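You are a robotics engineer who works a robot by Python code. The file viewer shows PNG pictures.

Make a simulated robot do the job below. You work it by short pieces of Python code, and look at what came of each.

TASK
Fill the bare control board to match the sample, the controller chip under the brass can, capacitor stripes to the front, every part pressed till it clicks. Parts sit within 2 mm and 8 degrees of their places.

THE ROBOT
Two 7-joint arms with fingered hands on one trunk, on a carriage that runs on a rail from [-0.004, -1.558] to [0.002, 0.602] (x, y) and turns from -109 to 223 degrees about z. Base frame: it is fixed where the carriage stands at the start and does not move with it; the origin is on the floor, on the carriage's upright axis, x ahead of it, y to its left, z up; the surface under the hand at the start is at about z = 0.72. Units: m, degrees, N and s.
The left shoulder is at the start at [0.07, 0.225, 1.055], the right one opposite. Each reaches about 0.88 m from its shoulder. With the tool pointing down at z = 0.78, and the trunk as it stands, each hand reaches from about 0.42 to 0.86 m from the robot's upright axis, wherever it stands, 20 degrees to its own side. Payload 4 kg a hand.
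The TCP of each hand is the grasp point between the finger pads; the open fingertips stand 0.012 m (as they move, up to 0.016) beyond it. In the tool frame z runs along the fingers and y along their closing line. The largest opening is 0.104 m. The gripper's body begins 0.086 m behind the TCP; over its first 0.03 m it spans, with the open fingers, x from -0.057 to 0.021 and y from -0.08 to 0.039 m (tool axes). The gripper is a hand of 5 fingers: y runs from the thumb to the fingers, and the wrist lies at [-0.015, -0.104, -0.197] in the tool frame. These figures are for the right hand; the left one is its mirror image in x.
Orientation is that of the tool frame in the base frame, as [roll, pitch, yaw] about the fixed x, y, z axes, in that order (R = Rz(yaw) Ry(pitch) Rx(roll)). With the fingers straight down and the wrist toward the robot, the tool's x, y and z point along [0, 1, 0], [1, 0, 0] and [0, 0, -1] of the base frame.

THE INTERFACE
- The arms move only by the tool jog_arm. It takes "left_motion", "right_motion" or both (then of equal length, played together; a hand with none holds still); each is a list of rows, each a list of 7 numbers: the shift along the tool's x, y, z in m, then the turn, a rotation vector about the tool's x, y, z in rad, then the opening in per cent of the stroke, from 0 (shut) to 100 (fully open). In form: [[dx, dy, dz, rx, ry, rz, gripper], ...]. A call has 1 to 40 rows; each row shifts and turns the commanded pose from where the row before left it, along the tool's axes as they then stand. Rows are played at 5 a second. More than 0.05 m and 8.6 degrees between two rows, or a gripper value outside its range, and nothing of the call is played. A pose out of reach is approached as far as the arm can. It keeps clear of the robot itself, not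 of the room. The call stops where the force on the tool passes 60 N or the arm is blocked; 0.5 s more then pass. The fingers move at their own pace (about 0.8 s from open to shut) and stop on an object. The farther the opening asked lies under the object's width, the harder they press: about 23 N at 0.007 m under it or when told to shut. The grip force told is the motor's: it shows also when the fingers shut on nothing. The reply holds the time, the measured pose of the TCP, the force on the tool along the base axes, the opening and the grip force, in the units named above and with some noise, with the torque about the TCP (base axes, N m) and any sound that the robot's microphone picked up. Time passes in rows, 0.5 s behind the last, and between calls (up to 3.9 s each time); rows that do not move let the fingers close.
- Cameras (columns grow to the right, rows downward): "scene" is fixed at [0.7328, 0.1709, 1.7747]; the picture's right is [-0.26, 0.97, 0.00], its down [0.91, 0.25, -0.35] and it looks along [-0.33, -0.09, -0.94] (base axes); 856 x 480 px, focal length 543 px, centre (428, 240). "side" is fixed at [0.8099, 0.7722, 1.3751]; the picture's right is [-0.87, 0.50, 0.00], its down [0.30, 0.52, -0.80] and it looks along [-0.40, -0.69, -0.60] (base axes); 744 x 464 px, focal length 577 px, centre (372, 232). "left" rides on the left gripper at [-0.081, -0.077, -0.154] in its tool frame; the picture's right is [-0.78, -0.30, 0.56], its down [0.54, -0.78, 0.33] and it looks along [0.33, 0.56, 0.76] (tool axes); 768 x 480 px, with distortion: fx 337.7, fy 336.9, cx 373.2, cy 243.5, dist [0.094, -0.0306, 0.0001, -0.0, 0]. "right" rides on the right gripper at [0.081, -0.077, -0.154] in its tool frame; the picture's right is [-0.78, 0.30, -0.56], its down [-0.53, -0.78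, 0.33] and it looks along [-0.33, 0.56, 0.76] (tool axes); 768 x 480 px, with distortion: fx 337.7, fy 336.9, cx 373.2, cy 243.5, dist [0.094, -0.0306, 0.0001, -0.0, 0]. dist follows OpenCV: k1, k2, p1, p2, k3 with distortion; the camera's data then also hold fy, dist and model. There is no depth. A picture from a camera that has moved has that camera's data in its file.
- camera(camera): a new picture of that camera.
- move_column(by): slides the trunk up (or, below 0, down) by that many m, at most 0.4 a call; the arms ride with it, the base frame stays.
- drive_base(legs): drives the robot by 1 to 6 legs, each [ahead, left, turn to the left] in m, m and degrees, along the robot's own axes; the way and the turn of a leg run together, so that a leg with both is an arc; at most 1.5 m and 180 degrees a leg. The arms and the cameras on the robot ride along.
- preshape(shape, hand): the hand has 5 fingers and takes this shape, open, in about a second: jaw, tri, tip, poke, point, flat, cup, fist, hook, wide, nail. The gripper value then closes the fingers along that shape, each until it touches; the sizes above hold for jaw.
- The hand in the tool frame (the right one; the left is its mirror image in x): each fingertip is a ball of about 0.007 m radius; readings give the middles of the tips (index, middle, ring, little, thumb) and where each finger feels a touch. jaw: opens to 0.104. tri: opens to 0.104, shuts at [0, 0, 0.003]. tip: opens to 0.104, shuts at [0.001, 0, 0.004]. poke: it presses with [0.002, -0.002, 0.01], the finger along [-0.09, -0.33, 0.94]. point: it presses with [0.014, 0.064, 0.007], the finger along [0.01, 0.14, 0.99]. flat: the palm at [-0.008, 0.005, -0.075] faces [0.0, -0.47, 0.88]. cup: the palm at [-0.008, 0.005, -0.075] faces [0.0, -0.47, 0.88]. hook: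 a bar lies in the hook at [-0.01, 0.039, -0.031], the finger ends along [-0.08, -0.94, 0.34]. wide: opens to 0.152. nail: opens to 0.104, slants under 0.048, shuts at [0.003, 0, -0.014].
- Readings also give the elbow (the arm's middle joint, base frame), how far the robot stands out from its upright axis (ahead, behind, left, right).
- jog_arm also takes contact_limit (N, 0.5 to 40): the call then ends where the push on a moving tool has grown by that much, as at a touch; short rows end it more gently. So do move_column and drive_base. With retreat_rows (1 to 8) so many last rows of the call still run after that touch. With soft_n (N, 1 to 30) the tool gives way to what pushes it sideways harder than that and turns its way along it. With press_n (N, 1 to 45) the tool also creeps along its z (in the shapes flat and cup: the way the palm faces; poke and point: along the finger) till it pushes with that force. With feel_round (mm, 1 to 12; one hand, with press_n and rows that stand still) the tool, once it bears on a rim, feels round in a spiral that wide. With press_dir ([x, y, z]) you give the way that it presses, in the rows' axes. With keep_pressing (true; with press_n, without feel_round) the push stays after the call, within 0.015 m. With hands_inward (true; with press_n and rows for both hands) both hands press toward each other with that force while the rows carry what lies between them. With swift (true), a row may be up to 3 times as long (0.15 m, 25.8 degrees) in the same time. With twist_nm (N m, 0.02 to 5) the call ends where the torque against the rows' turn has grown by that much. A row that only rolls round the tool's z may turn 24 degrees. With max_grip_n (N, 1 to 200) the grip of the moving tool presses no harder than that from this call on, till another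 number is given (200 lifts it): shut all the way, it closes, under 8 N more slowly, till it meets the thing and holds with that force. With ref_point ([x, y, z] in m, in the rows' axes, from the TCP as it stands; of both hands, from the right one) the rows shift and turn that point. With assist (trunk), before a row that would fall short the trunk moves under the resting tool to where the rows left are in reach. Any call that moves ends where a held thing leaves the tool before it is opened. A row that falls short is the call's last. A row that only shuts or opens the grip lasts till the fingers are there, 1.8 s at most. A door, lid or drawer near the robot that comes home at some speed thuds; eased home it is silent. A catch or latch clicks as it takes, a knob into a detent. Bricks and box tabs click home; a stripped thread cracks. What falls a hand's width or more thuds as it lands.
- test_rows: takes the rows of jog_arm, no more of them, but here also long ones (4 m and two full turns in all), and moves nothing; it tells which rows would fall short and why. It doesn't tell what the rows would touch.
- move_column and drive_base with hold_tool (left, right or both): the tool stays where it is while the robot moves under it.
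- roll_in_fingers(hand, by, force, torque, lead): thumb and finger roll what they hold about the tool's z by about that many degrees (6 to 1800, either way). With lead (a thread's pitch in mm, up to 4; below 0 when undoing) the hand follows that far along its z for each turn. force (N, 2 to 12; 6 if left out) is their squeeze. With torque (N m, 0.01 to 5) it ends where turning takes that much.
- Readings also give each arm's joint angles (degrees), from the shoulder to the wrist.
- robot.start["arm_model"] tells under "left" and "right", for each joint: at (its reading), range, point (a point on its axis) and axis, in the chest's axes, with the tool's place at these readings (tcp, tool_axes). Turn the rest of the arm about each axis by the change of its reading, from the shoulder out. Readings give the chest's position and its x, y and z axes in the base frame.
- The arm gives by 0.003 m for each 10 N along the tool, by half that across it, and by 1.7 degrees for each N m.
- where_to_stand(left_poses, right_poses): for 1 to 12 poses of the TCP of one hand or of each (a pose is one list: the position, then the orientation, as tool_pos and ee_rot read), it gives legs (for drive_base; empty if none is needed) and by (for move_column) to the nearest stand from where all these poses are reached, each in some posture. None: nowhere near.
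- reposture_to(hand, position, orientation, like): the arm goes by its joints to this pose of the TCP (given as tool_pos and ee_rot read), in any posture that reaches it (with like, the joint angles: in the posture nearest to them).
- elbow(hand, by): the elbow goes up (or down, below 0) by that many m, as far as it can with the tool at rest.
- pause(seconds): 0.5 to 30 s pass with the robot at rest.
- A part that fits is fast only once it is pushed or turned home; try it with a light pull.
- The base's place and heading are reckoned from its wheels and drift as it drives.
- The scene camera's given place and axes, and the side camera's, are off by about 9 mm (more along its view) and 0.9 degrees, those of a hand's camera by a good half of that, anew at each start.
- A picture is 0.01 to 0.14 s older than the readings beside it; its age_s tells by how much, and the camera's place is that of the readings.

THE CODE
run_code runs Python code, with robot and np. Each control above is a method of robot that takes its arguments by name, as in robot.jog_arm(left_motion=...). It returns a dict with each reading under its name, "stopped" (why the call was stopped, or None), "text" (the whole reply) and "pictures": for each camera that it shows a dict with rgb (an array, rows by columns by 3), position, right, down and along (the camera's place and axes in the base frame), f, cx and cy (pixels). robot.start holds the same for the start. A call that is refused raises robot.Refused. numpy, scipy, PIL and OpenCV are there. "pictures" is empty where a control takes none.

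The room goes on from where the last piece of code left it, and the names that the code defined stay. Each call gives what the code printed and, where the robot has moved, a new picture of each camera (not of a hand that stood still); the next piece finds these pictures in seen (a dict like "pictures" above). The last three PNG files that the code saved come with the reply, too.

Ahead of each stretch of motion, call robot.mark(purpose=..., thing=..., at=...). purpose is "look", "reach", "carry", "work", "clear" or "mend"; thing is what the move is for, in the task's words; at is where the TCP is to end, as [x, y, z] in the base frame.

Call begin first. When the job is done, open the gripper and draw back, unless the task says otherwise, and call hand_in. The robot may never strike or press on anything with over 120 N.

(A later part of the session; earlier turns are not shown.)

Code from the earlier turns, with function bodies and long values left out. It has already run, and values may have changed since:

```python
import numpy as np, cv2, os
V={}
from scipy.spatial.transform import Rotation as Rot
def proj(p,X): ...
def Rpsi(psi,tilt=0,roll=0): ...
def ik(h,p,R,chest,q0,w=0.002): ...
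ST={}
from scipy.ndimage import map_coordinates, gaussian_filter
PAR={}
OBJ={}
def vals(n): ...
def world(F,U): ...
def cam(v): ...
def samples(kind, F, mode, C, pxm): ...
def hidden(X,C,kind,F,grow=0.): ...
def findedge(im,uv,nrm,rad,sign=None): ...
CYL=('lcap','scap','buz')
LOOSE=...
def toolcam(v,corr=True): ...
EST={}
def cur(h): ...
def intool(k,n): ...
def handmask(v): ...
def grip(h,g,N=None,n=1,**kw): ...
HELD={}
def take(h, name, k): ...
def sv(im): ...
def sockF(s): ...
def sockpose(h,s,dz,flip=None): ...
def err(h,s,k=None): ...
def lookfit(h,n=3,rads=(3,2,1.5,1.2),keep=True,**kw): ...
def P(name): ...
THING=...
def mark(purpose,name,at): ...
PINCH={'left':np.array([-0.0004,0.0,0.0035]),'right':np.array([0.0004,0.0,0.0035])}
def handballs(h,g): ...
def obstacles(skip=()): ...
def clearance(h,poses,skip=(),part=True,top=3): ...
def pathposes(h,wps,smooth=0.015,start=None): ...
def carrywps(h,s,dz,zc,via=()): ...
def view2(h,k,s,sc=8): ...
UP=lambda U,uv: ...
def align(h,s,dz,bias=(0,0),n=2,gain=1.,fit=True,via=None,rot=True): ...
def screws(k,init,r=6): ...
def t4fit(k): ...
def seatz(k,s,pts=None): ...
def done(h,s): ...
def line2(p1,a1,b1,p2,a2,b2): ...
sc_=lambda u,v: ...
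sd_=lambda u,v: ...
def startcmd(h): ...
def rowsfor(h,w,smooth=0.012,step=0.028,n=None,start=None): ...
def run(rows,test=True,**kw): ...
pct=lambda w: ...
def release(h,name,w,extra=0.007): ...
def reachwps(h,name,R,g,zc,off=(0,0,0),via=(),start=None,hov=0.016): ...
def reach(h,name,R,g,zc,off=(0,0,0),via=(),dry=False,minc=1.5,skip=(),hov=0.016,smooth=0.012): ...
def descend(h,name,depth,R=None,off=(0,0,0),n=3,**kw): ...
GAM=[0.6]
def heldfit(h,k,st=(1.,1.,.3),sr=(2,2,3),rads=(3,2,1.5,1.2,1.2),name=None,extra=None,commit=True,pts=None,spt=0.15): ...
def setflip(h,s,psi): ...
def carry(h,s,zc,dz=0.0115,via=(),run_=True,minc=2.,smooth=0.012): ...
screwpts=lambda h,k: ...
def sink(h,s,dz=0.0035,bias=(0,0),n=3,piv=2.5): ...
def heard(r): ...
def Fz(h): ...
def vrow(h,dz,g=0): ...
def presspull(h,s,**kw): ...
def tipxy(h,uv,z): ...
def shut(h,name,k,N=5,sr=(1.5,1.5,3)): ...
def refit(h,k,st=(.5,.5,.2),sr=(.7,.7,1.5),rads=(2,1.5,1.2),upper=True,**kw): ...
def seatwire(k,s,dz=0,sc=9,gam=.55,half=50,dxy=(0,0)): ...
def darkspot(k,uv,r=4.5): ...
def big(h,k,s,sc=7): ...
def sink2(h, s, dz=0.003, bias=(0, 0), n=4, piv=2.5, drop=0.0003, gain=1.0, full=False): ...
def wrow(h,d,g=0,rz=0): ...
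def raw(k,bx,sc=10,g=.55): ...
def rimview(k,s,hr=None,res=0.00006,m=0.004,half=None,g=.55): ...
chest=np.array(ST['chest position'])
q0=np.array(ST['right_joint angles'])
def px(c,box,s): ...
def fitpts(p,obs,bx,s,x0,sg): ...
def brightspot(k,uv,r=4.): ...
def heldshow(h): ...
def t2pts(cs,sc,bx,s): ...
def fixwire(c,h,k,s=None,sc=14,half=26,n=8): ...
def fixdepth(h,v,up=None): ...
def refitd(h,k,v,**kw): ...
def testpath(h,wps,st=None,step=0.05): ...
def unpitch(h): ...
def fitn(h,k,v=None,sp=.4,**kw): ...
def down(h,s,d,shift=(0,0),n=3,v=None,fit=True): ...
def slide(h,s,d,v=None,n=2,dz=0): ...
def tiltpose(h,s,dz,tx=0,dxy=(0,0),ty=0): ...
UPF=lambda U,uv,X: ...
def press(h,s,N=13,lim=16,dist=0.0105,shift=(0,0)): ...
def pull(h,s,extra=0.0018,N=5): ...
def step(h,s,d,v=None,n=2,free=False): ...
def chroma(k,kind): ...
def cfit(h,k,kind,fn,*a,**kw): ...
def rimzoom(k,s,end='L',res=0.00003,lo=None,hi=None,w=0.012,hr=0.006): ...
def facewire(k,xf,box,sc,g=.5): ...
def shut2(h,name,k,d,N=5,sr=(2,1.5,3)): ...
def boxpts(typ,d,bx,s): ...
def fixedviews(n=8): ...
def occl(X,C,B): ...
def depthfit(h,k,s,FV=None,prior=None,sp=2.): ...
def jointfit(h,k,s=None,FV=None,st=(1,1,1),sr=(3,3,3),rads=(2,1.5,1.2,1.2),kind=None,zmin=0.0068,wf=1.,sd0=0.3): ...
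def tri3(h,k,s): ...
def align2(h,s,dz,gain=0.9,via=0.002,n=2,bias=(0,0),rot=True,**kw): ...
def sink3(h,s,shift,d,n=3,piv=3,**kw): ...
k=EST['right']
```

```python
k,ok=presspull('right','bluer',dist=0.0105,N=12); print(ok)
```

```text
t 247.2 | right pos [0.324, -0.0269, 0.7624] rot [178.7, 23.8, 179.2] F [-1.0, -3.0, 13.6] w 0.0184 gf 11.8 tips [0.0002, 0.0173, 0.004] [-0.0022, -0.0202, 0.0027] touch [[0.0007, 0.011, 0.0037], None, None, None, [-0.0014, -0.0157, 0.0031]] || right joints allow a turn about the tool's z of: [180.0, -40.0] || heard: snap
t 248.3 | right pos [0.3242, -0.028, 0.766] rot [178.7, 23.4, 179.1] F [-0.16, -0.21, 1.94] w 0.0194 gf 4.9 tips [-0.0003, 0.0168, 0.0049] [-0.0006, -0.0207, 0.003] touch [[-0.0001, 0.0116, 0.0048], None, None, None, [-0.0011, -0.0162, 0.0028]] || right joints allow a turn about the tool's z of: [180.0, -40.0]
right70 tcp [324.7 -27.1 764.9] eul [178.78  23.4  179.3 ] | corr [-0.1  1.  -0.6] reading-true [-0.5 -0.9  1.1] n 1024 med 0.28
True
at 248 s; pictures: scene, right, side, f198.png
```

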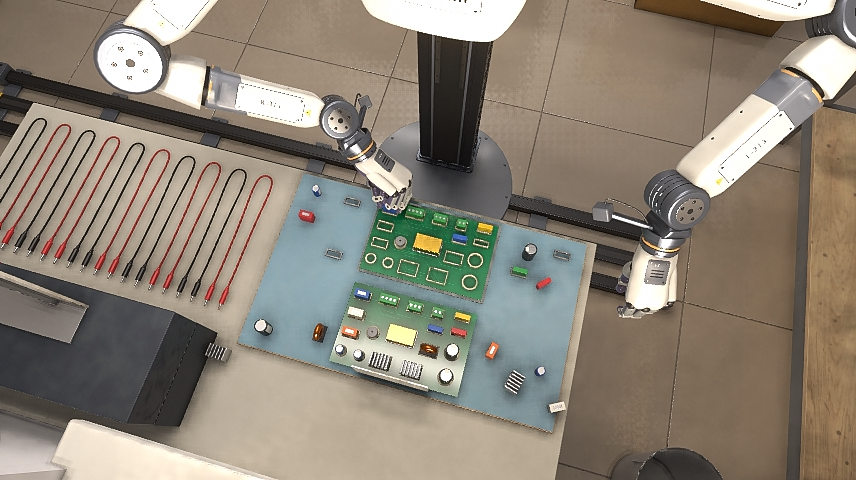

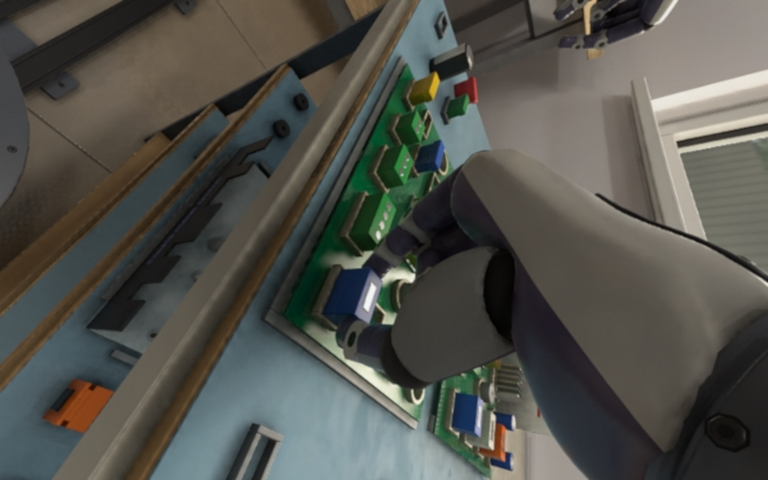

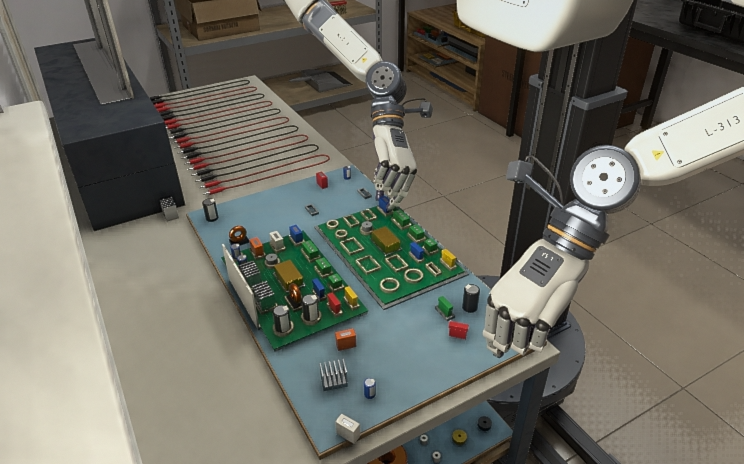

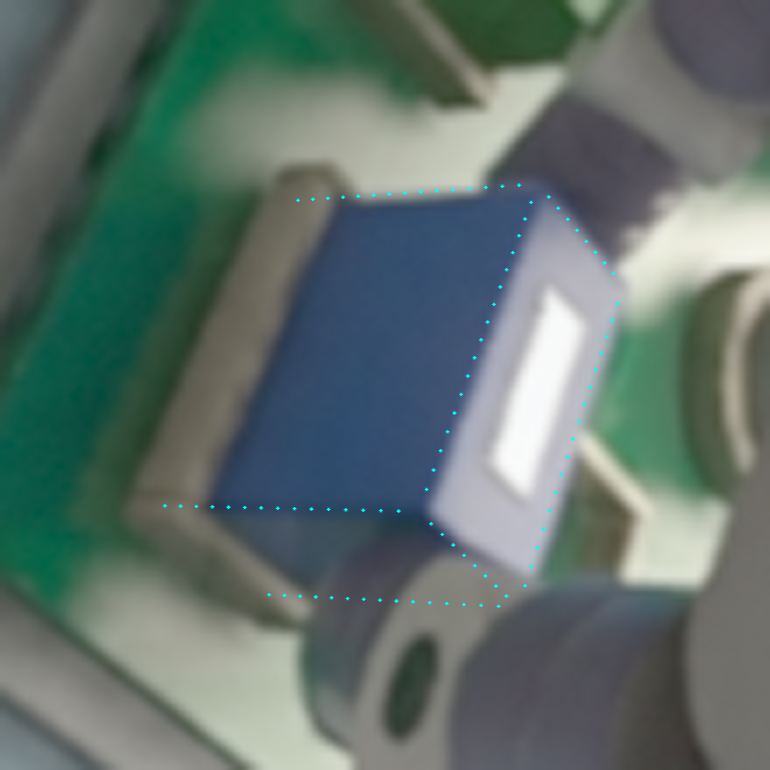

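```python
done('right','bluer')
print({k:round(v*1000,1) for k,v in PAR.items() if k.startswith('tor')})
print(P('tor'))
xy,zb,zt,a,typ=P('tor')
C=np.r_[xy,zb+0.015]
res=[]
for k in V:
    try:
        p=cam(k)
    except Exception as e:
        continue
    d=np.linalg.norm(np.array(p['position'])-C); 
    if (C-np.array(p['position']))@np.array(p['along'])<0.05: continue
    uv=proj(p,C[None])[0]; H_,W_=V[k]['rgb'].shape[:2]
    if 20<uv[0]<W_-20 and 20<uv[1]<H_-20: res.append((round(d,3),k,uv.round()))
res.sort(key=lambda x:x[0]); print(res[:20])
ims=[]
for d,k,uv in res[:12]:
    u,v=int(uv[0]),int(uv[1]); hw=int(max(16,min(45,337*0.03/d)))
    im=V[k]['rgb'][max(0,v-hw):v+hw,max(0,u-hw):u+hw]
    im=cv2.resize((255*(im/255.)**0.6).astype(np.uint8),(320,320),interpolation=cv2.INTER_CUBIC); cv2.putText(im,k,(5,20),0,0.6,(255,255,0),2); ims.append(im)
while len(ims)%4: ims.append(np.zeros((320,320,3),np.uint8))
sv(np.vstack([np.hstack(ims[i:i+4]) for i in range(0,len(ims),4)]))
```

```text
{'tor.L': np.float64(31.7), 'tor.H': np.float64(6.6), 'tor.gl': np.float64(1.0), 'tor.W': np.float64(19.7), 'tor.gw': np.float64(1.1)}
(array([ 0.60542011, -0.08826317]), np.float64(0.7332480154702625), np.float64(0.739823196251024), np.float64(0.05809586310643798), 'tor')
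[(np.float64(0.196), 'right3', array([251., 117.])), (np.float64(0.196), 'right4', array([251., 118.])), (np.float64(0.201), 'right25', array([309.,  31.])), (np.float64(0.209), 'right2', array([244., 143.])), (np.float64(0.266), 'right14', array([506., 319.])), (np.float64(0.266), 'right15', array([506., 318.])), (np.float64(0.281), 'right13', array([488., 326.])), (np.float64(0.305), 'right66', array([444.,  86.])), (np.float64(0.306), 'right34', array([350.,  26.])), (np.float64(0.306), 'right35', array([349.,  26.])), (np.float64(0.308), 'right65', array([443.,  86.])), (np.float64(0.314), 'right64', array([420.,  95.])), (np.float64(0.317), 'right33', array([343.,  42.])), (np.float64(0.371), 'right1', array([302., 172.])), (np.float64(0.375), 'right9', array([505., 158.])), (np.float64(0.375), 'right10', array([505., 158.])), (np.float64(0.376), 'right7', array([506., 157.])), (np.float64(0.376), 'right8', array([506., 157.])), (np.float64(0.378), 'right6', array([502., 160.])), (np.float64(0.378), 'right12', array([500., 166.]))]
at 248 s; pictures: f199.png
```

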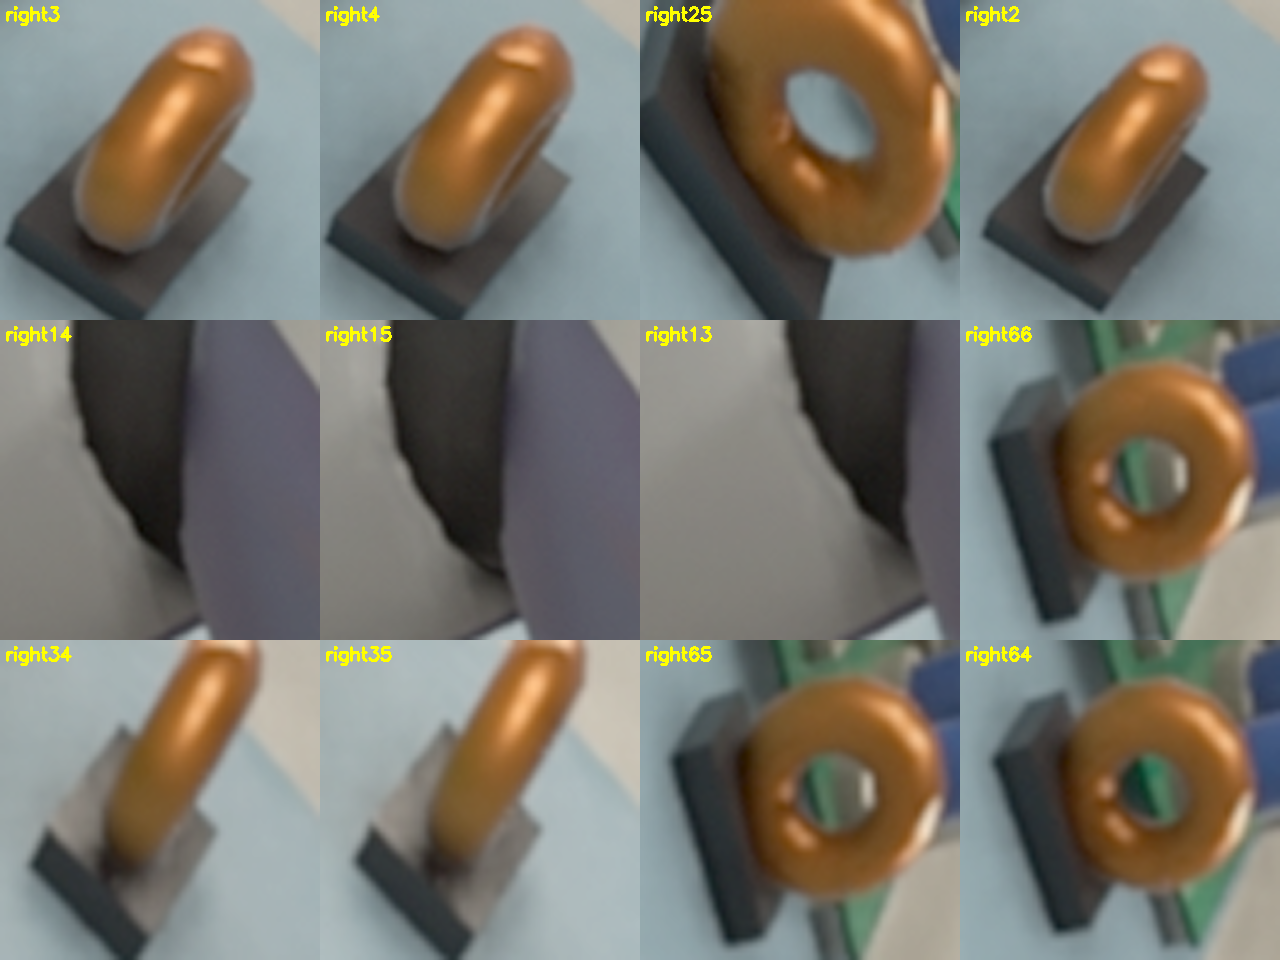

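```python
def torsil(C,T,n=120):
    Rm,r,zc=T; ph=np.linspace(0,2*np.pi,n,endpoint=False); e1=np.c_[np.cos(ph),0*ph,np.sin(ph)]; e2=np.array([0,1.,0]); c=Rm*e1+[0,0,zc]; d=C-c
    a=(d*e1).sum(1); b=d@e2; m=np.hypot(a,b); th0=np.arctan2(b,a); dl=np.arccos(np.clip(r/m,-1,1)); 
    PH=np.r_[ph,ph]; TH=np.r_[th0+dl,th0-dl]; X,N=torx(PH,TH,T)
    ok=np.ones(len(X),bool)
    for s in np.r_[np.linspace(0.002,0.04,20),-np.linspace(0.002,0.04,20)]:
        u=(C-X); u/=np.linalg.norm(u,axis=1,keepdims=True); Y=X+u*s-[0,0,zc]; dd=np.hypot(np.hypot(Y[:,0],Y[:,2])-Rm,Y[:,1]); ok&=dd>r*1.02
    return PH[ok],TH[ok]
def torx(PH,TH,T):
    Rm,r,zc=T; e1=np.c_[np.cos(PH),0*PH,np.sin(PH)]; N=e1*np.cos(TH)[:,None]+np.array([0,1.,0])*np.sin(TH)[:,None]; return Rm*e1+[0,0,zc]+r*N,N
def torhid(X,C,T,m=0.0008):
    Rm,r,zc=T; u=(C-X); u/=np.linalg.norm(u,axis=1,keepdims=True); hid=np.zeros(len(X),bool)
    for s in np.linspace(0.0,0.05,35):
        Y=X+u*s-[0,0,zc]; hid|=np.hypot(np.hypot(Y[:,0],Y[:,2])-Rm,Y[:,1])<r+m
    return hid
def showtor(k,a,b,T,D,sc=7,half=45):
    p=cam(k); C=b.T@(p['position']-a); PH,TH=torsil(C,T); X,N=torx(PH,TH,T); F=np.array([0,0,0,0,*D]); U,_=samples('box',F,'all',C,0.001); Xb=world(F,U); Xb=Xb[~torhid(Xb,C,T,0)]
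    uv=proj(p,np.vstack([X,Xb])@b.T+a); c=proj(p,(a+b@np.array([0,0,0.016]))[None])[0].round().astype(int); x0,y0=max(0,c[0]-half),max(0,c[1]-half)
    o=np.clip(cv2.resize((255*(V[k]['f32'][y0:y0+2*half,x0:x0+2*half]/255)**0.55).astype(np.float32),None,fx=sc,fy=sc,interpolation=cv2.INTER_CUBIC),0,255).astype(np.uint8)
    for u in uv: cv2.circle(o,tuple(np.round(((u-[x0,y0]+.5)*sc-.5)*16).astype(int)),18,(0,255,255),-1,cv2.LINE_AA,4)
    return o
F=vals('P_tor'); a0=F[:3].copy(); b0=Rot.from_euler('z',F[3]).as_matrix()
T=np.array([0.010,0.005,0.020]); D=np.array([0.0317,0.0197,0.005])
sv(np.hstack([showtor(k,a0,b0,T,D,sc=5) for k in ['right3','right25','right66','right34']]))
```

```text
at 248 s; pictures: f200.png
```

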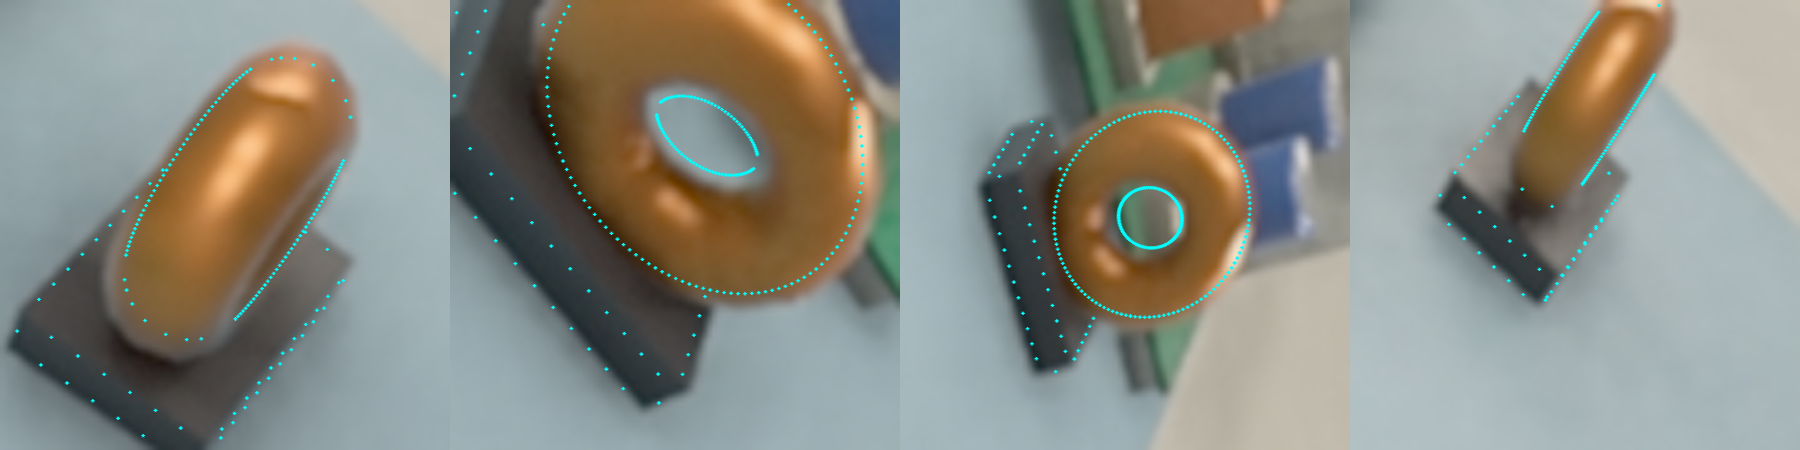

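```python
def toredges(im,p,a,b,T,D,rad,okf=None,st=0.0005,n=120):
    C=b.T@(p['position']-a); PH,TH=torsil(C,T,n); X,N=torx(PH,TH,T); uv=proj(p,X@b.T+a); nr=proj(p,(X+1e-4*N)@b.T+a)-uv; nr/=np.linalg.norm(nr,axis=1,keepdims=True)
    F=np.array([0,0,0,0,*D]); okr=~hidden(X,C,'box',F,-0.0003)&(X[:,2]>D[2]+0.002)
    U,Tg=samples('box',F,'all',C,st); Xb=world(F,U); uv2=proj(p,Xb@b.T+a); tg=proj(p,world(F,U+1e-3*Tg)@b.T+a)-uv2; tg/=np.linalg.norm(tg,axis=1,keepdims=True); nr2=np.c_[tg[:,1],-tg[:,0]]; okb=~torhid(Xb,C,T)
    UV=np.vstack([uv,uv2]); NR=np.vstack([nr,nr2]); ok=np.r_[okr,okb]; Hh,Ww=im.shape[:2]; ins=(UV[:,0]>6)&(UV[:,1]>6)&(UV[:,0]<Ww-6)&(UV[:,1]<Hh-6); ok&=ins; UV=np.where(ins[:,None],UV,50)
    if okf: ok&=okf(np.vstack([X,Xb])@b.T+a,UV,np.arange(len(UV))<len(X))
    off,G=findedge(im,UV,NR,rad); ok&=G>3; m=len(X)
    return dict(PH=PH[ok[:m]],TH=TH[ok[:m]],U=U[ok[m:]],Q=(UV+NR*off[:,None])[ok],N=NR[ok],W=np.minimum(1,G[ok]/13),p=p)
def torres(E,a,b,T,D,sh=0):
    X,N=torx(E['PH'],E['TH'],T); Xb=world(np.array([0,0,0,0,*D]),E['U']); return ((proj(E['p'],np.vstack([X-sh*N,Xb])@b.T+a)-E['Q'])*E['N']).sum(1)
ks=['right3','right2','right25','right66','right64','right34','right33']
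ims={k:gaussian_filter(255*(V[k]['f32']/255)**GAM[0],(.6,.6,0)) for k in ks}
x=np.r_[0.0111,0.0052,0.0205,0.032,0.020,0.005,0,np.zeros(3*len(ks))]; x0_=x.copy(); sg=np.r_[[0.003]*6,0.05,[0.001]*(3*len(ks))]
def unp(x,i): return a0+x[7+3*i:10+3*i],Rot.from_euler('z',F[3]+x[6]).as_matrix(),x[:3],x[3:6]
for rad in (3,2.5,2,1.5,1.2,1.2):
    Es=[toredges(ims[k],cam(k),*unp(x,i),rad) for i,k in enumerate(ks)]; W=np.concatenate([E['W'] for E in Es])
    rr=lambda x:np.concatenate([torres(E,*unp(x,i)) for i,E in enumerate(Es)])
    for it in range(3):
        r=rr(x); J=np.stack([(rr(x+1e-6*np.eye(len(x))[i])-r)/1e-6 for i in range(len(x))],1); w=W**2/.49/(1+(r/(.3*rad))**2); Hs=J.T@(J*w[:,None])+np.diag(1/sg**2); x=x-np.linalg.solve(Hs,J.T@(w*r)+(x-x0_)/sg**2)
print(np.round(x[:6]*1000,2),np.degrees(x[6]),np.round(x[7:].reshape(-1,3)*1000,1),np.median(np.abs(r)))
sv(np.hstack([showtor(k,*unp(x,ks.index(k)),sc=5) for k in ['right3','right25','right66','right34']]))
print([ (n,np.round(vals(n)*[1000,1000,1000,57.3,1000,1000,1000],1)) for n in OBJ if 'tor' in n])
```

```text
[11.27  4.99 20.21 31.95 19.78  6.57] 0.2294726441564683 [[-1.3  0.   0.9]
 [ 0.1  0.2 -0.1]
 [ 0.6  0.6 -0.5]
 [ 0.1 -0.2 -1.1]
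 [ 0.1  0.2  0.3]
 [ 0.1  0.   0.3]
 [ 0.2 -0.   0.3]] 0.20258325920755704
[('ki_tor', array([392.7, 122.6, 740.8,  89.9,  32.7,  20.8,   6.1])), ('ko_tor', array([392.7, 122.6, 740.8,  89.9,  36.7,  24.8,   6.1])), ('S_tor', array([582.4, 122.6, 740.9,  89.9,  31.7,  19.7,   6.6])), ('S_tor.ring', array([582.4, 122.6, 747.5,  89.9,  34. ,  11. ,  32. ])), ('B_tor', array([392.7, 122.6, 740.8,  89.9,  31.7,  19.7,   6.6])), ('B_tor.ring', array([392.7, 122.6, 747.4,  89.9,  34. ,  11. ,  32. ])), ('P_tor', array([ 6.054e+02, -8.830e+01,  7.332e+02,  1.000e-01,  3.170e+01,
        1.970e+01,  6.600e+00])), ('P_tor.ring', array([ 6.054e+02, -8.830e+01,  7.398e+02,  1.000e-01,  3.400e+01,
        1.100e+01,  3.200e+01]))]
at 248 s; pictures: f201.png
```

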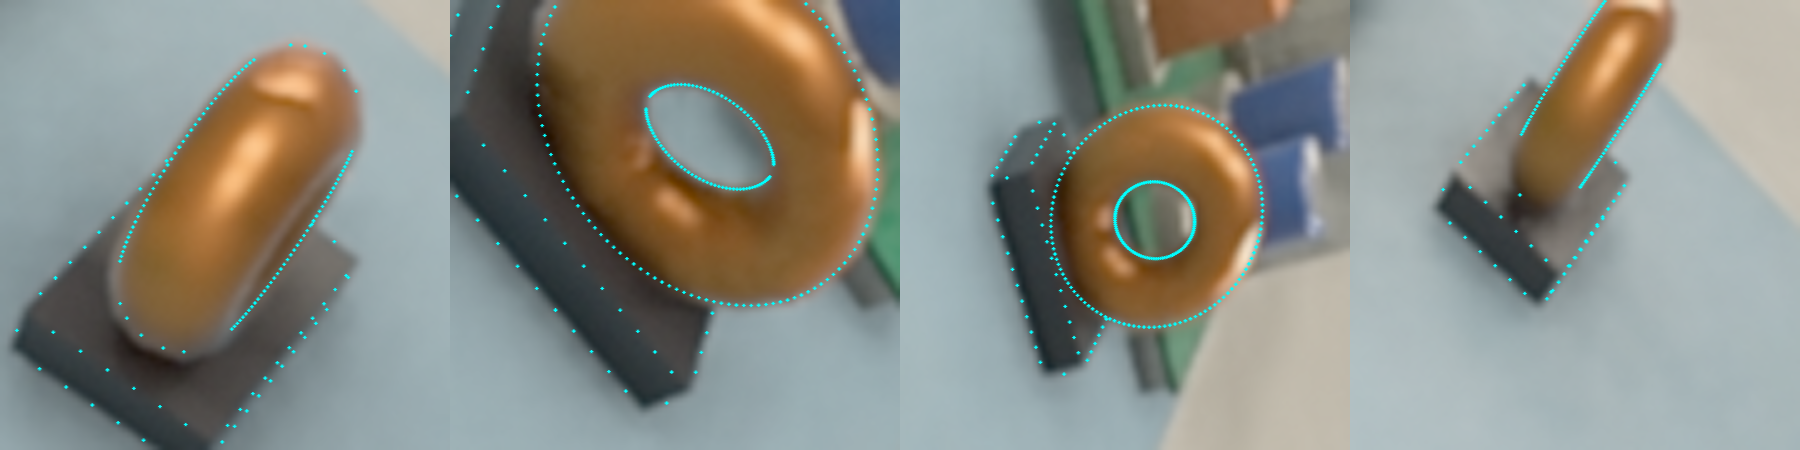

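```python
TT=np.array([0.0112,0.005,0.0202]); TD=np.array([0.0319,0.0198,0.0066])
print(THING)
release('right','bluer',0.028,0.002)
R=Rpsi(90)
print(ik('right',np.array([0.605,-0.088,0.767]),R,chest,q0) if False else '')
k=reach('right','tor',R,pct(0.024),0.803,off=(0,0,0.0298),skip=['B_bluer'],dry=True)
```

```text
{'t4': 'four-way terminal block', 't3': 'three-way terminal block', 't2': 'two-way terminal block', 'red': 'red fuse', 'yellow': 'yellow fuse', 'bluef': 'blue fuse', 'white': 'white relay', 'orange': 'orange relay', 'bluer': 'blue relay', 'buz': 'buzzer', 'can': 'brass can', 'tor': 'choke', 'hsL': 'heat sink', 'hsR': 'heat sink', 'scL': 'small capacitor', 'scR': 'small capacitor', 'lcapL': 'large capacitor', 'lcapR': 'large capacitor'}
t 249.8 | right pos [0.3252, -0.0275, 0.7656] rot [178.9, 23.4, 179.4] F [0.03, 0.08, 0.72] w 0.0312 gf 0.0 tips [0.0, 0.0215, 0.004] [-0.0003, -0.0236, 0.003] touch None || right joints allow a turn about the tool's z of: [180.0, -40.0]

clearance right [(0.1, 'B_t4', (0, 1)), (9.5, 'P_tor.ring', (50, 0)), (18.1, 'mat', (0, 6))]
NOT RUN
at 250 s; pictures: scene, right, side
```

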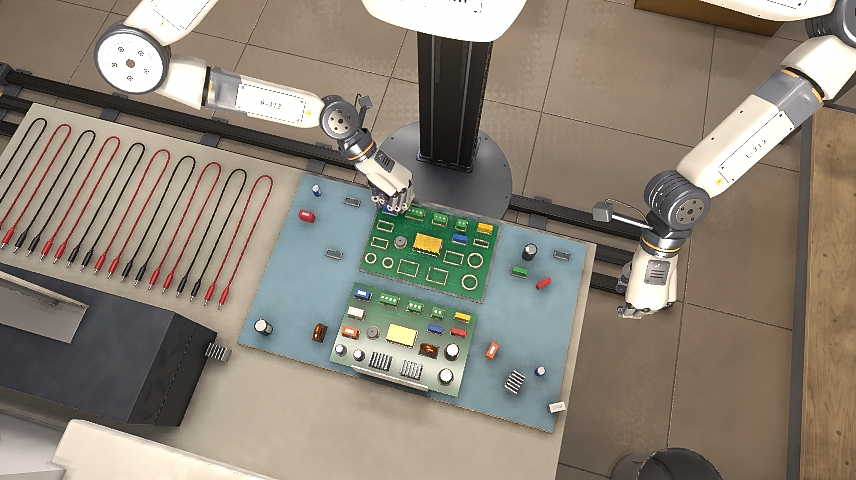

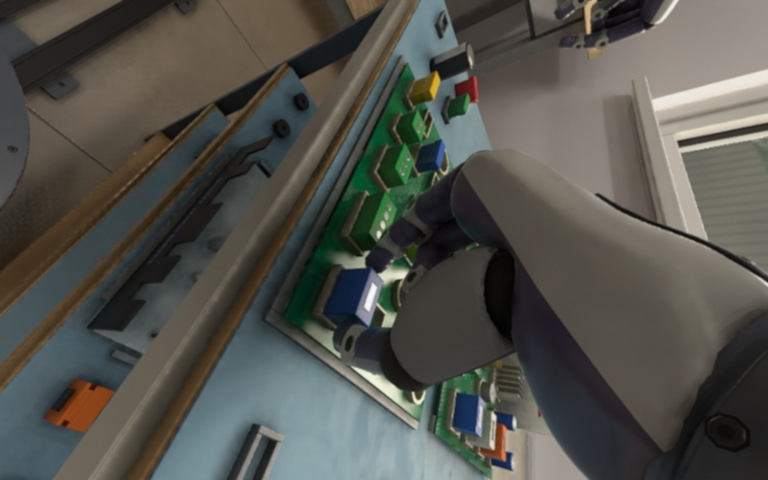

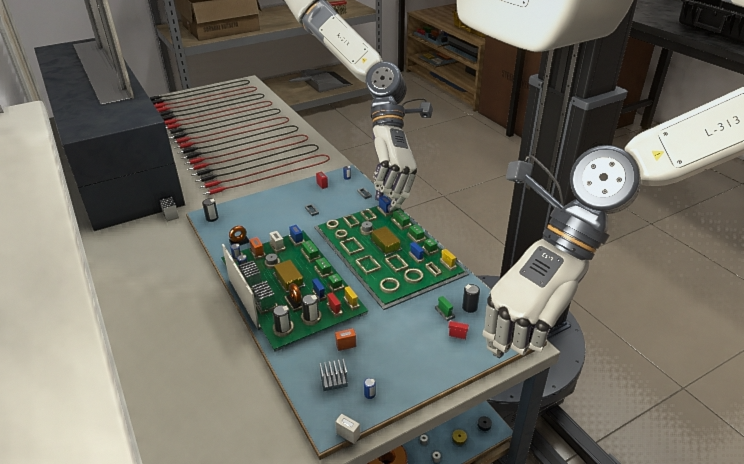

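```python
k=reach('right','tor',R,pct(0.024),0.803,off=(0,0,0.0298),skip=['B_bluer','B_t4'])
if k:
    F=vals('P_tor'); sv(showtor(k,F[:3],Rot.from_euler('z',F[3]).as_matrix(),TT,TD,sc=7,half=60))
```

```text
clearance right [(9.5, 'P_tor.ring', (50, 0)), (18.1, 'mat', (0, 6)), (23.3, 'S_bluer', (32, 0))]
t 252.7 | right pos [0.6033, -0.089, 0.7862] rot [-179.9, 0.1, -180.0] F [-1.1, 0.7, -0.1] w 0.0264 gf 0.0 tips [-0.0003, 0.0202, 0.0054] [-0.0005, -0.0195, 0.0028] touch None || right joints allow a turn about the tool's z of: [200.0, -30.0]
right71 tcp [603.8 -88.1 786.7] eul [-1.7993e+02 -3.0000e-02 -1.7998e+02] | corr [ 0.1  1.1 -0. ] reading-true [-0.5 -0.9 -0.5] n 1205 med 0.29
top in tool (array([-1.6, -0.1, 46.8]), np.float64(180.0))
at 253 s; pictures: scene, right, side, f202.png, f203.png
```

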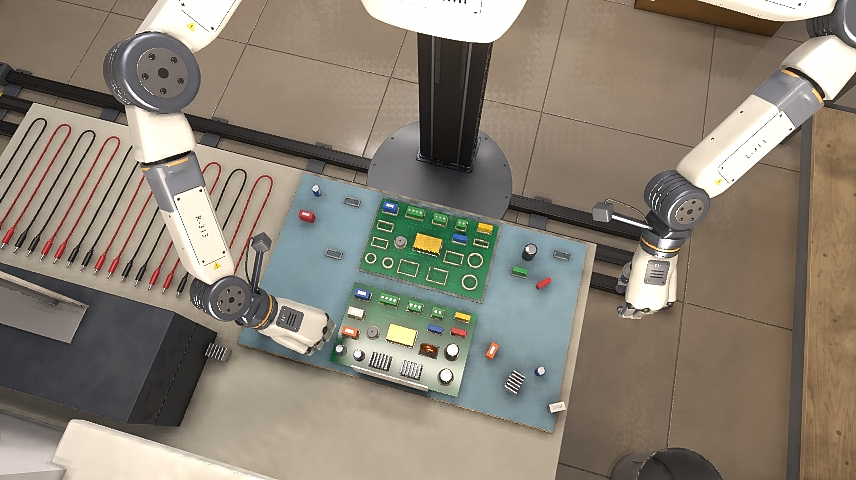

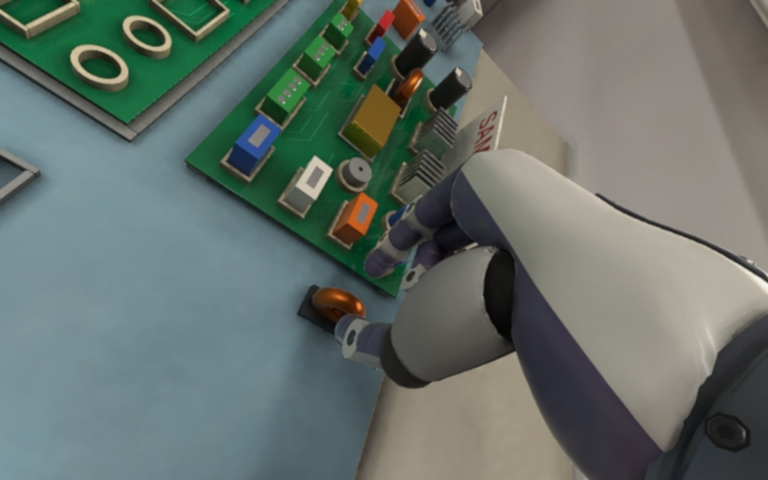

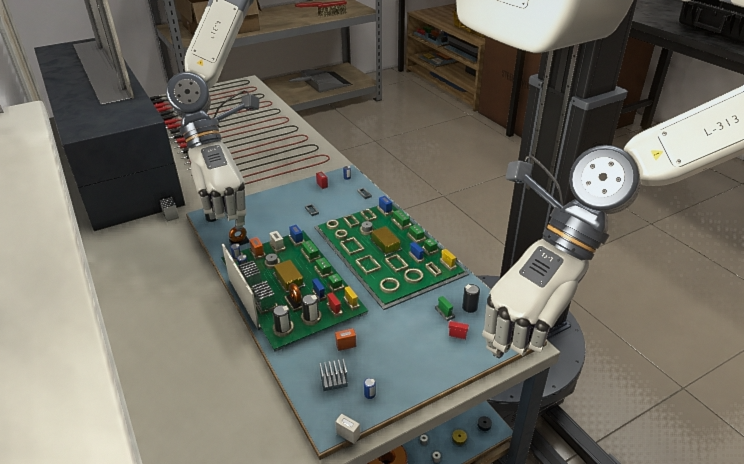

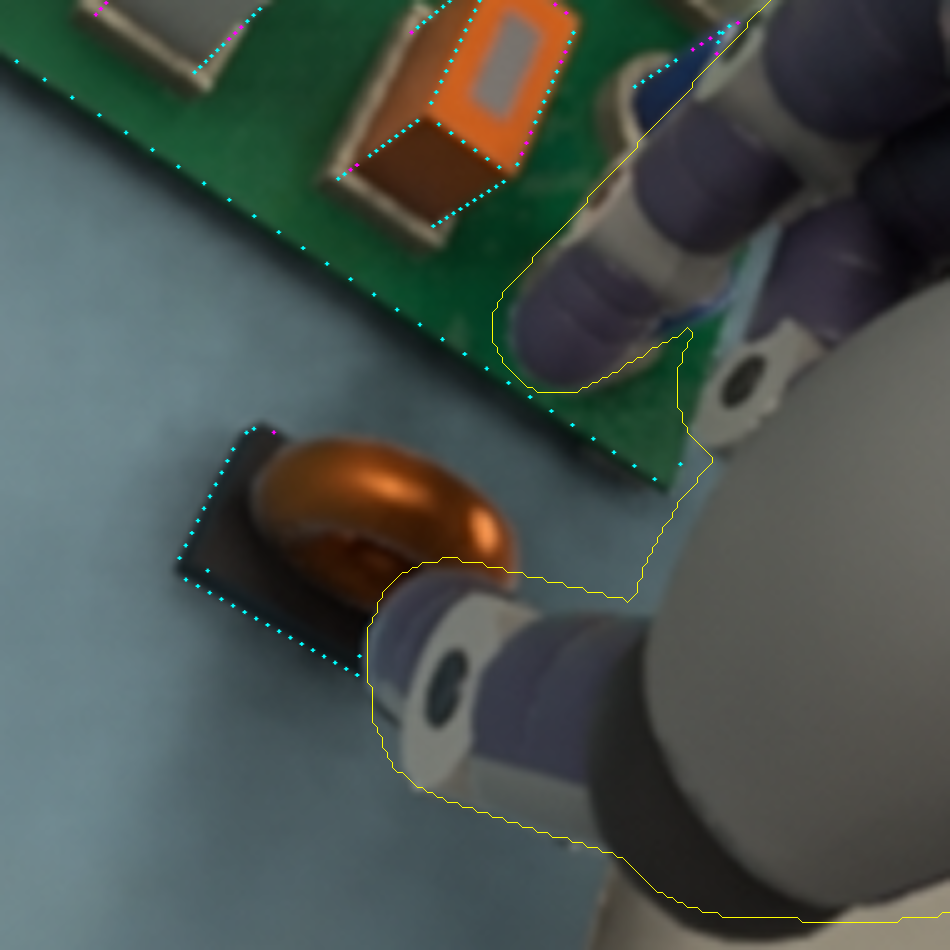

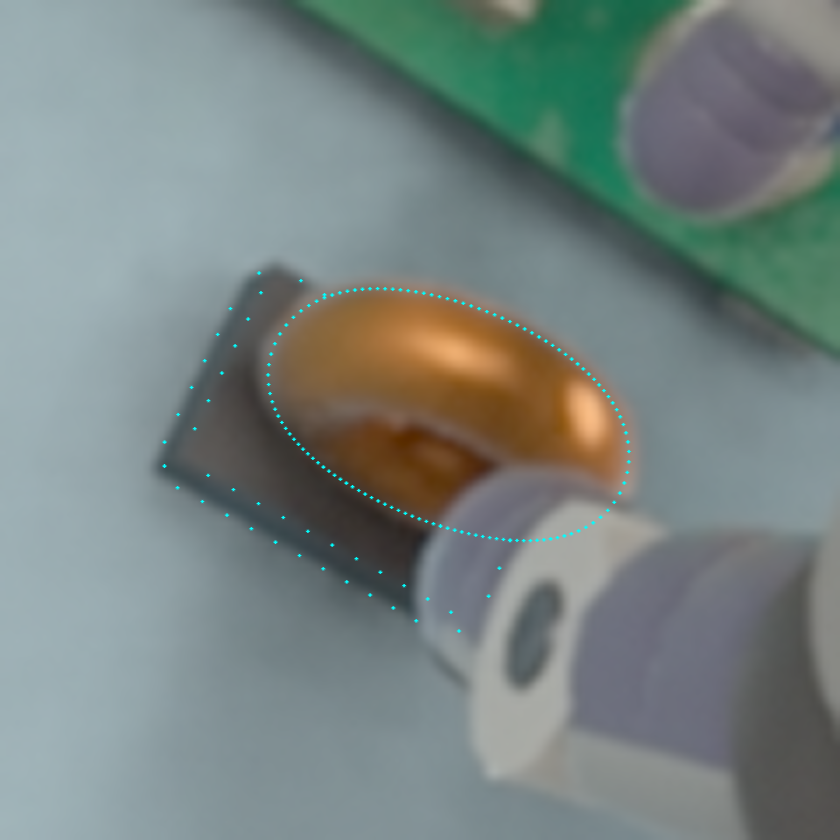

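```python
xy,zb,zt,a,typ=P('tor')
descend('right','tor',(zt-zb)-0.0302,contact_limit=2.5)
k=lookfit('right'); print(intool(k,'P_tor'),PAR['tor.H'])
F=vals('P_tor'); sv(showtor(k,F[:3],Rot.from_euler('z',F[3]).as_matrix(),TT,np.array([.032,.0198,.0045]),sc=7,half=60))
```

```text
clearance right [(9.4, 'S_orange', (50, 2)), (18.0, 'S_sc2', (50, 2)), (21.5, 'mat', (50, 6))]
t 254.0 | right pos [0.6058, -0.0888, 0.7671] rot [-180.0, 0.2, 179.9] F [0.4, 0.2, -0.6] w 0.0264 gf 0.0 tips [-0.0003, 0.0202, 0.0054] [-0.0005, -0.0195, 0.0028] touch None || right joints allow a turn about the tool's z of: [190.0, -30.0]
right72 tcp [605.3 -88.7 767.3] eul [-1.7999e+02  1.4000e-01  1.7992e+02] | corr [-0.3  0.4 -0.8] reading-true [ 0.5 -0.1 -0.2] n 1017 med 0.28
(array([ 0. ,  0.5, 27.3]), np.float64(-179.9)) 0.00663984013901445
at 254 s; pictures: scene, right, side, f204.png
```

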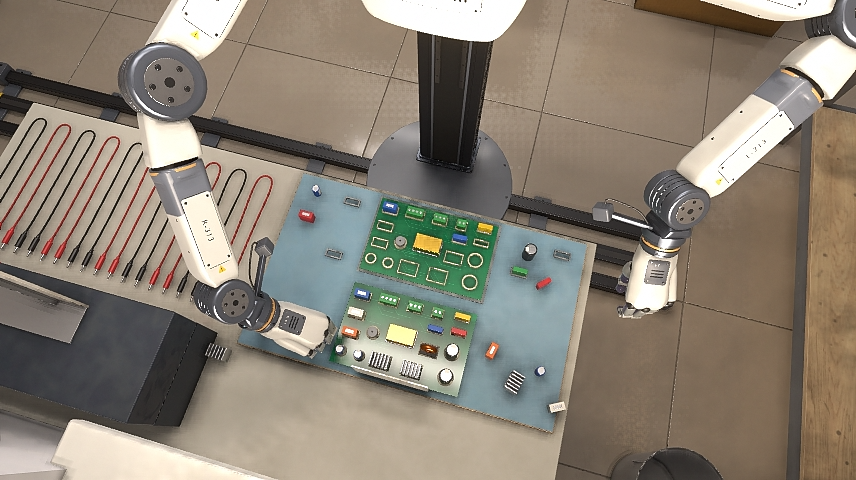

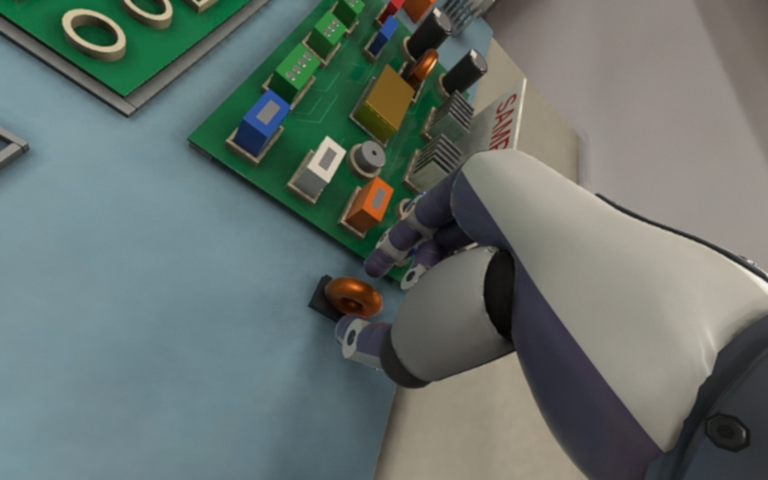

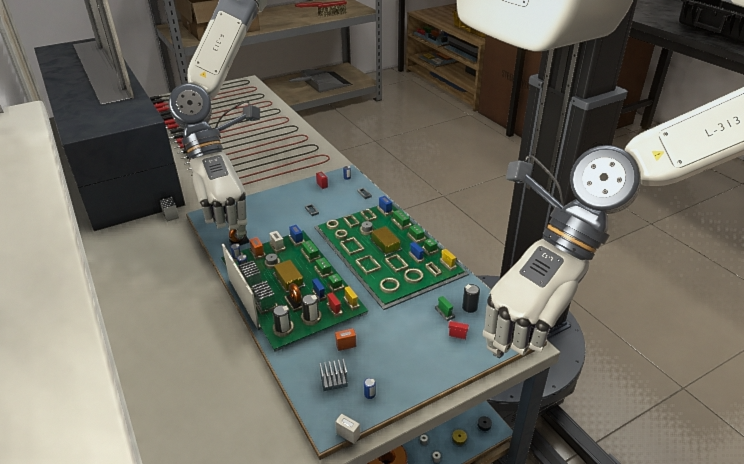

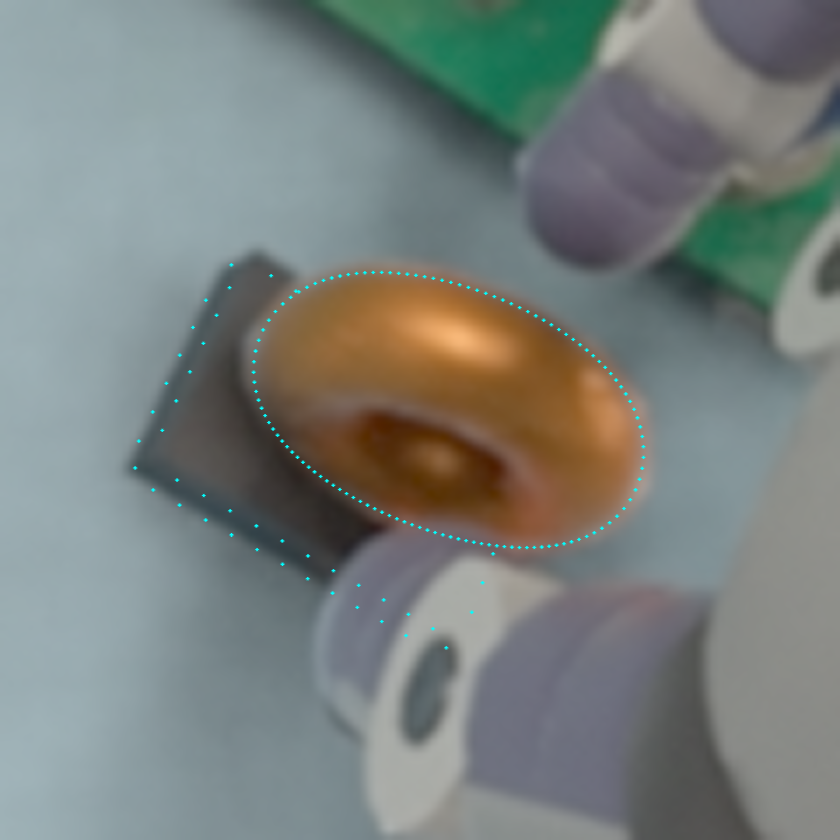

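```python
def torfit(h,k,s=None,FV=None,st=(1,1,1),sr=(3,3,3),rads=(2.5,1.5,1.2,1.2),zmin=0.0068,fixed=True,sd0=0.3):
    FV=(FV or fixedviews()) if fixed else {}; H=HELD[h]; t,R=toolcam(k); piv=np.array([0,0,0.0035]); p0,R0=H['p'],H['R']
    B=handballs(h,ST[h+'_gripper_width']+0.003); B=np.c_[t+B[:,:3]@R.T,B[:,3]]; M=handmask(k)
    sg=np.r_[np.array(st)/1000,np.radians(sr),sd0/1000]; x=np.zeros(7)
    def pose(x): dR=Rot.from_rotvec(x[3:6]).as_matrix(); return t+R@(piv+dR@(p0-piv)+x[:3]),R@dR@R0
    ims={'h':(gaussian_filter(255*(V[k]['f32']/255)**GAM[0],(.6,.6,0)),cam(k))}
    for cn,(g,p) in FV.items(): ims[cn]=(gaussian_filter(255*(g['f32']/255)**GAM[0],(.5,.5,0)),p)
    for rad in rads:
        a,b=pose(x); Es={}
        for cn,(im,p) in ims.items():
            f=(lambda X,uv,ring:(M[uv[:,1].astype(int),uv[:,0].astype(int)]==0)&(X[:,2]>PAR['z.board']+zmin)) if cn=='h' else (lambda X,uv,ring,p=p:~occl(X,p['position'],B)&(X[:,2]>PAR['z.board']+zmin))
            Es[cn]=toredges(im,p,a,b,TT,TD,rad,f,0.0004 if cn=='h' else 0.0008,150 if cn=='h' else 70)
        W=np.concatenate([E['W'] for E in Es.values()])
        def rr(x): a,b=pose(x); return np.concatenate([torres(E,a,b,TT,TD,x[6]*(cn=='h')) for cn,E in Es.items()])
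        for it in range(3):
            r=rr(x); J=np.stack([(rr(x+1e-6*np.eye(7)[i])-r)/1e-6 for i in range(7)],1); w=W**2/0.7**2/(1+(r/(0.3*rad))**2)
            Hs=J.T@(J*w[:,None])+np.diag(1/sg**2); x=x-np.linalg.solve(Hs,J.T@(w*r)+x/sg**2)
    sd=np.sqrt(np.diag(np.linalg.inv(Hs))); a,b=pose(x); H['p'],H['R']=R.T@(a-t),R.T@b
    print('torfit d',np.round(x[:3]*1000,2),np.round(np.degrees(x[3:6]),1),'shrink',round(x[6]*1000,2),'sd',np.round(sd[:3]*1000,2),np.round(np.degrees(sd[3:6]),1),{c:len(E['W']) for c,E in Es.items()},'med',round(np.median(np.abs(r)),2),'p',np.round(H['p']*1000,1))
    if s: err(h,s,k)
    return showtor(k,a,b,TT,TD,sc=7,half=55)
# refine geometry with the two near views
F=vals('P_tor'); a0=F[:3].copy()
ks=['right3','right25','right66','right34','right71','right72']
ims={k_:gaussian_filter(255*(V[k_]['f32']/255)**GAM[0],(.6,.6,0)) for k_ in ks}
x=np.r_[0.0112,0.0052,0.0202,0.032,0.020,0.004,0,np.zeros(3*len(ks))]; x0_=x.copy(); sg=np.r_[[0.003]*6,0.05,[0.0007]*(3*len(ks))]
for rad in (2,1.5,1.2,1.2):
    Es=[toredges(ims[k_],cam(k_),*unp(x,i),rad,lambda X,uv,rg,M=handmask(k_):M[uv[:,1].astype(int),uv[:,0].astype(int)]==0) for i,k_ in enumerate(ks)]; W=np.concatenate([E['W'] for E in Es])
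    rr=lambda x:np.concatenate([torres(E,*unp(x,i)) for i,E in enumerate(Es)])
    for it in range(3):
        r=rr(x); J=np.stack([(rr(x+1e-6*np.eye(len(x))[i])-r)/1e-6 for i in range(len(x))],1); w=W**2/.49/(1+(r/(.3*rad))**2); Hs=J.T@(J*w[:,None])+np.diag(1/sg**2); x=x-np.linalg.solve(Hs,J.T@(w*r)+(x-x0_)/sg**2)
print(np.round(x[:6]*1000,2),np.degrees(x[6]),np.round(x[7:].reshape(-1,3)*1000,1),np.median(np.abs(r)))
TT=x[:3].copy(); TD=x[3:6].copy()
sv(np.hstack([showtor(k_,*unp(x,ks.index(k_)),sc=5) for k_ in ['right3','right25','right66','right72']]))
take('right','tor',k); grip('right',0,5); k=lookfit('right',keep=False); sv(torfit('right',k,st=(1,1.5,.3),sr=(1.5,1.5,3),zmin=-0.02))
```

```text
[11.31  5.02 20.08 31.71 19.78  6.62] 0.3673039411625278 [[-1.1  0.1  0.5]
 [ 0.4  0.2 -0.1]
 [-0.1 -0.5 -0.9]
 [ 0.1 -0.   0.2]
 [-0.   0.2 -0.4]
 [-0.   0.4 -0.5]] 0.21962546118796997
held tor bottom [ 0.04  0.45 33.93] turned since grasp (part axes) [0. 0. 0.]
t 255.3 | right pos [0.6056, -0.0887, 0.7671] rot [-179.9, 0.2, 179.9] F [-0.03, -0.03, -0.08] w 0.0106 gf 4.6 tips [0.0009, 0.0093, 0.0043] [-0.0002, -0.0124, 0.0021] touch [[0.0018, 0.0048, 0.0031], None, None, None, [0.0005, -0.0061, 0.0027]] || right joints allow a turn about the tool's z of: [190.0, -30.0]
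right73 tcp [605.  -88.7 767.2] eul [-1.7996e+02  1.4000e-01  1.7994e+02] | corr [-0.5  0.3 -0.8] reading-true [ 0.6 -0.  -0.1] n 994 med 0.27
torfit d [-0.35 -0.98 -0.08] [-1.1  0.3 -1.9] shrink -0.23 sd [0.21 0.2  0.19] [0.4 0.5 0.5] {'h': 141, 'scene': 0, 'side': 88} med 0.24 p [-0.1  0.1 33.8]
at 255 s; pictures: scene, right, side, f205.png, f206.png
```

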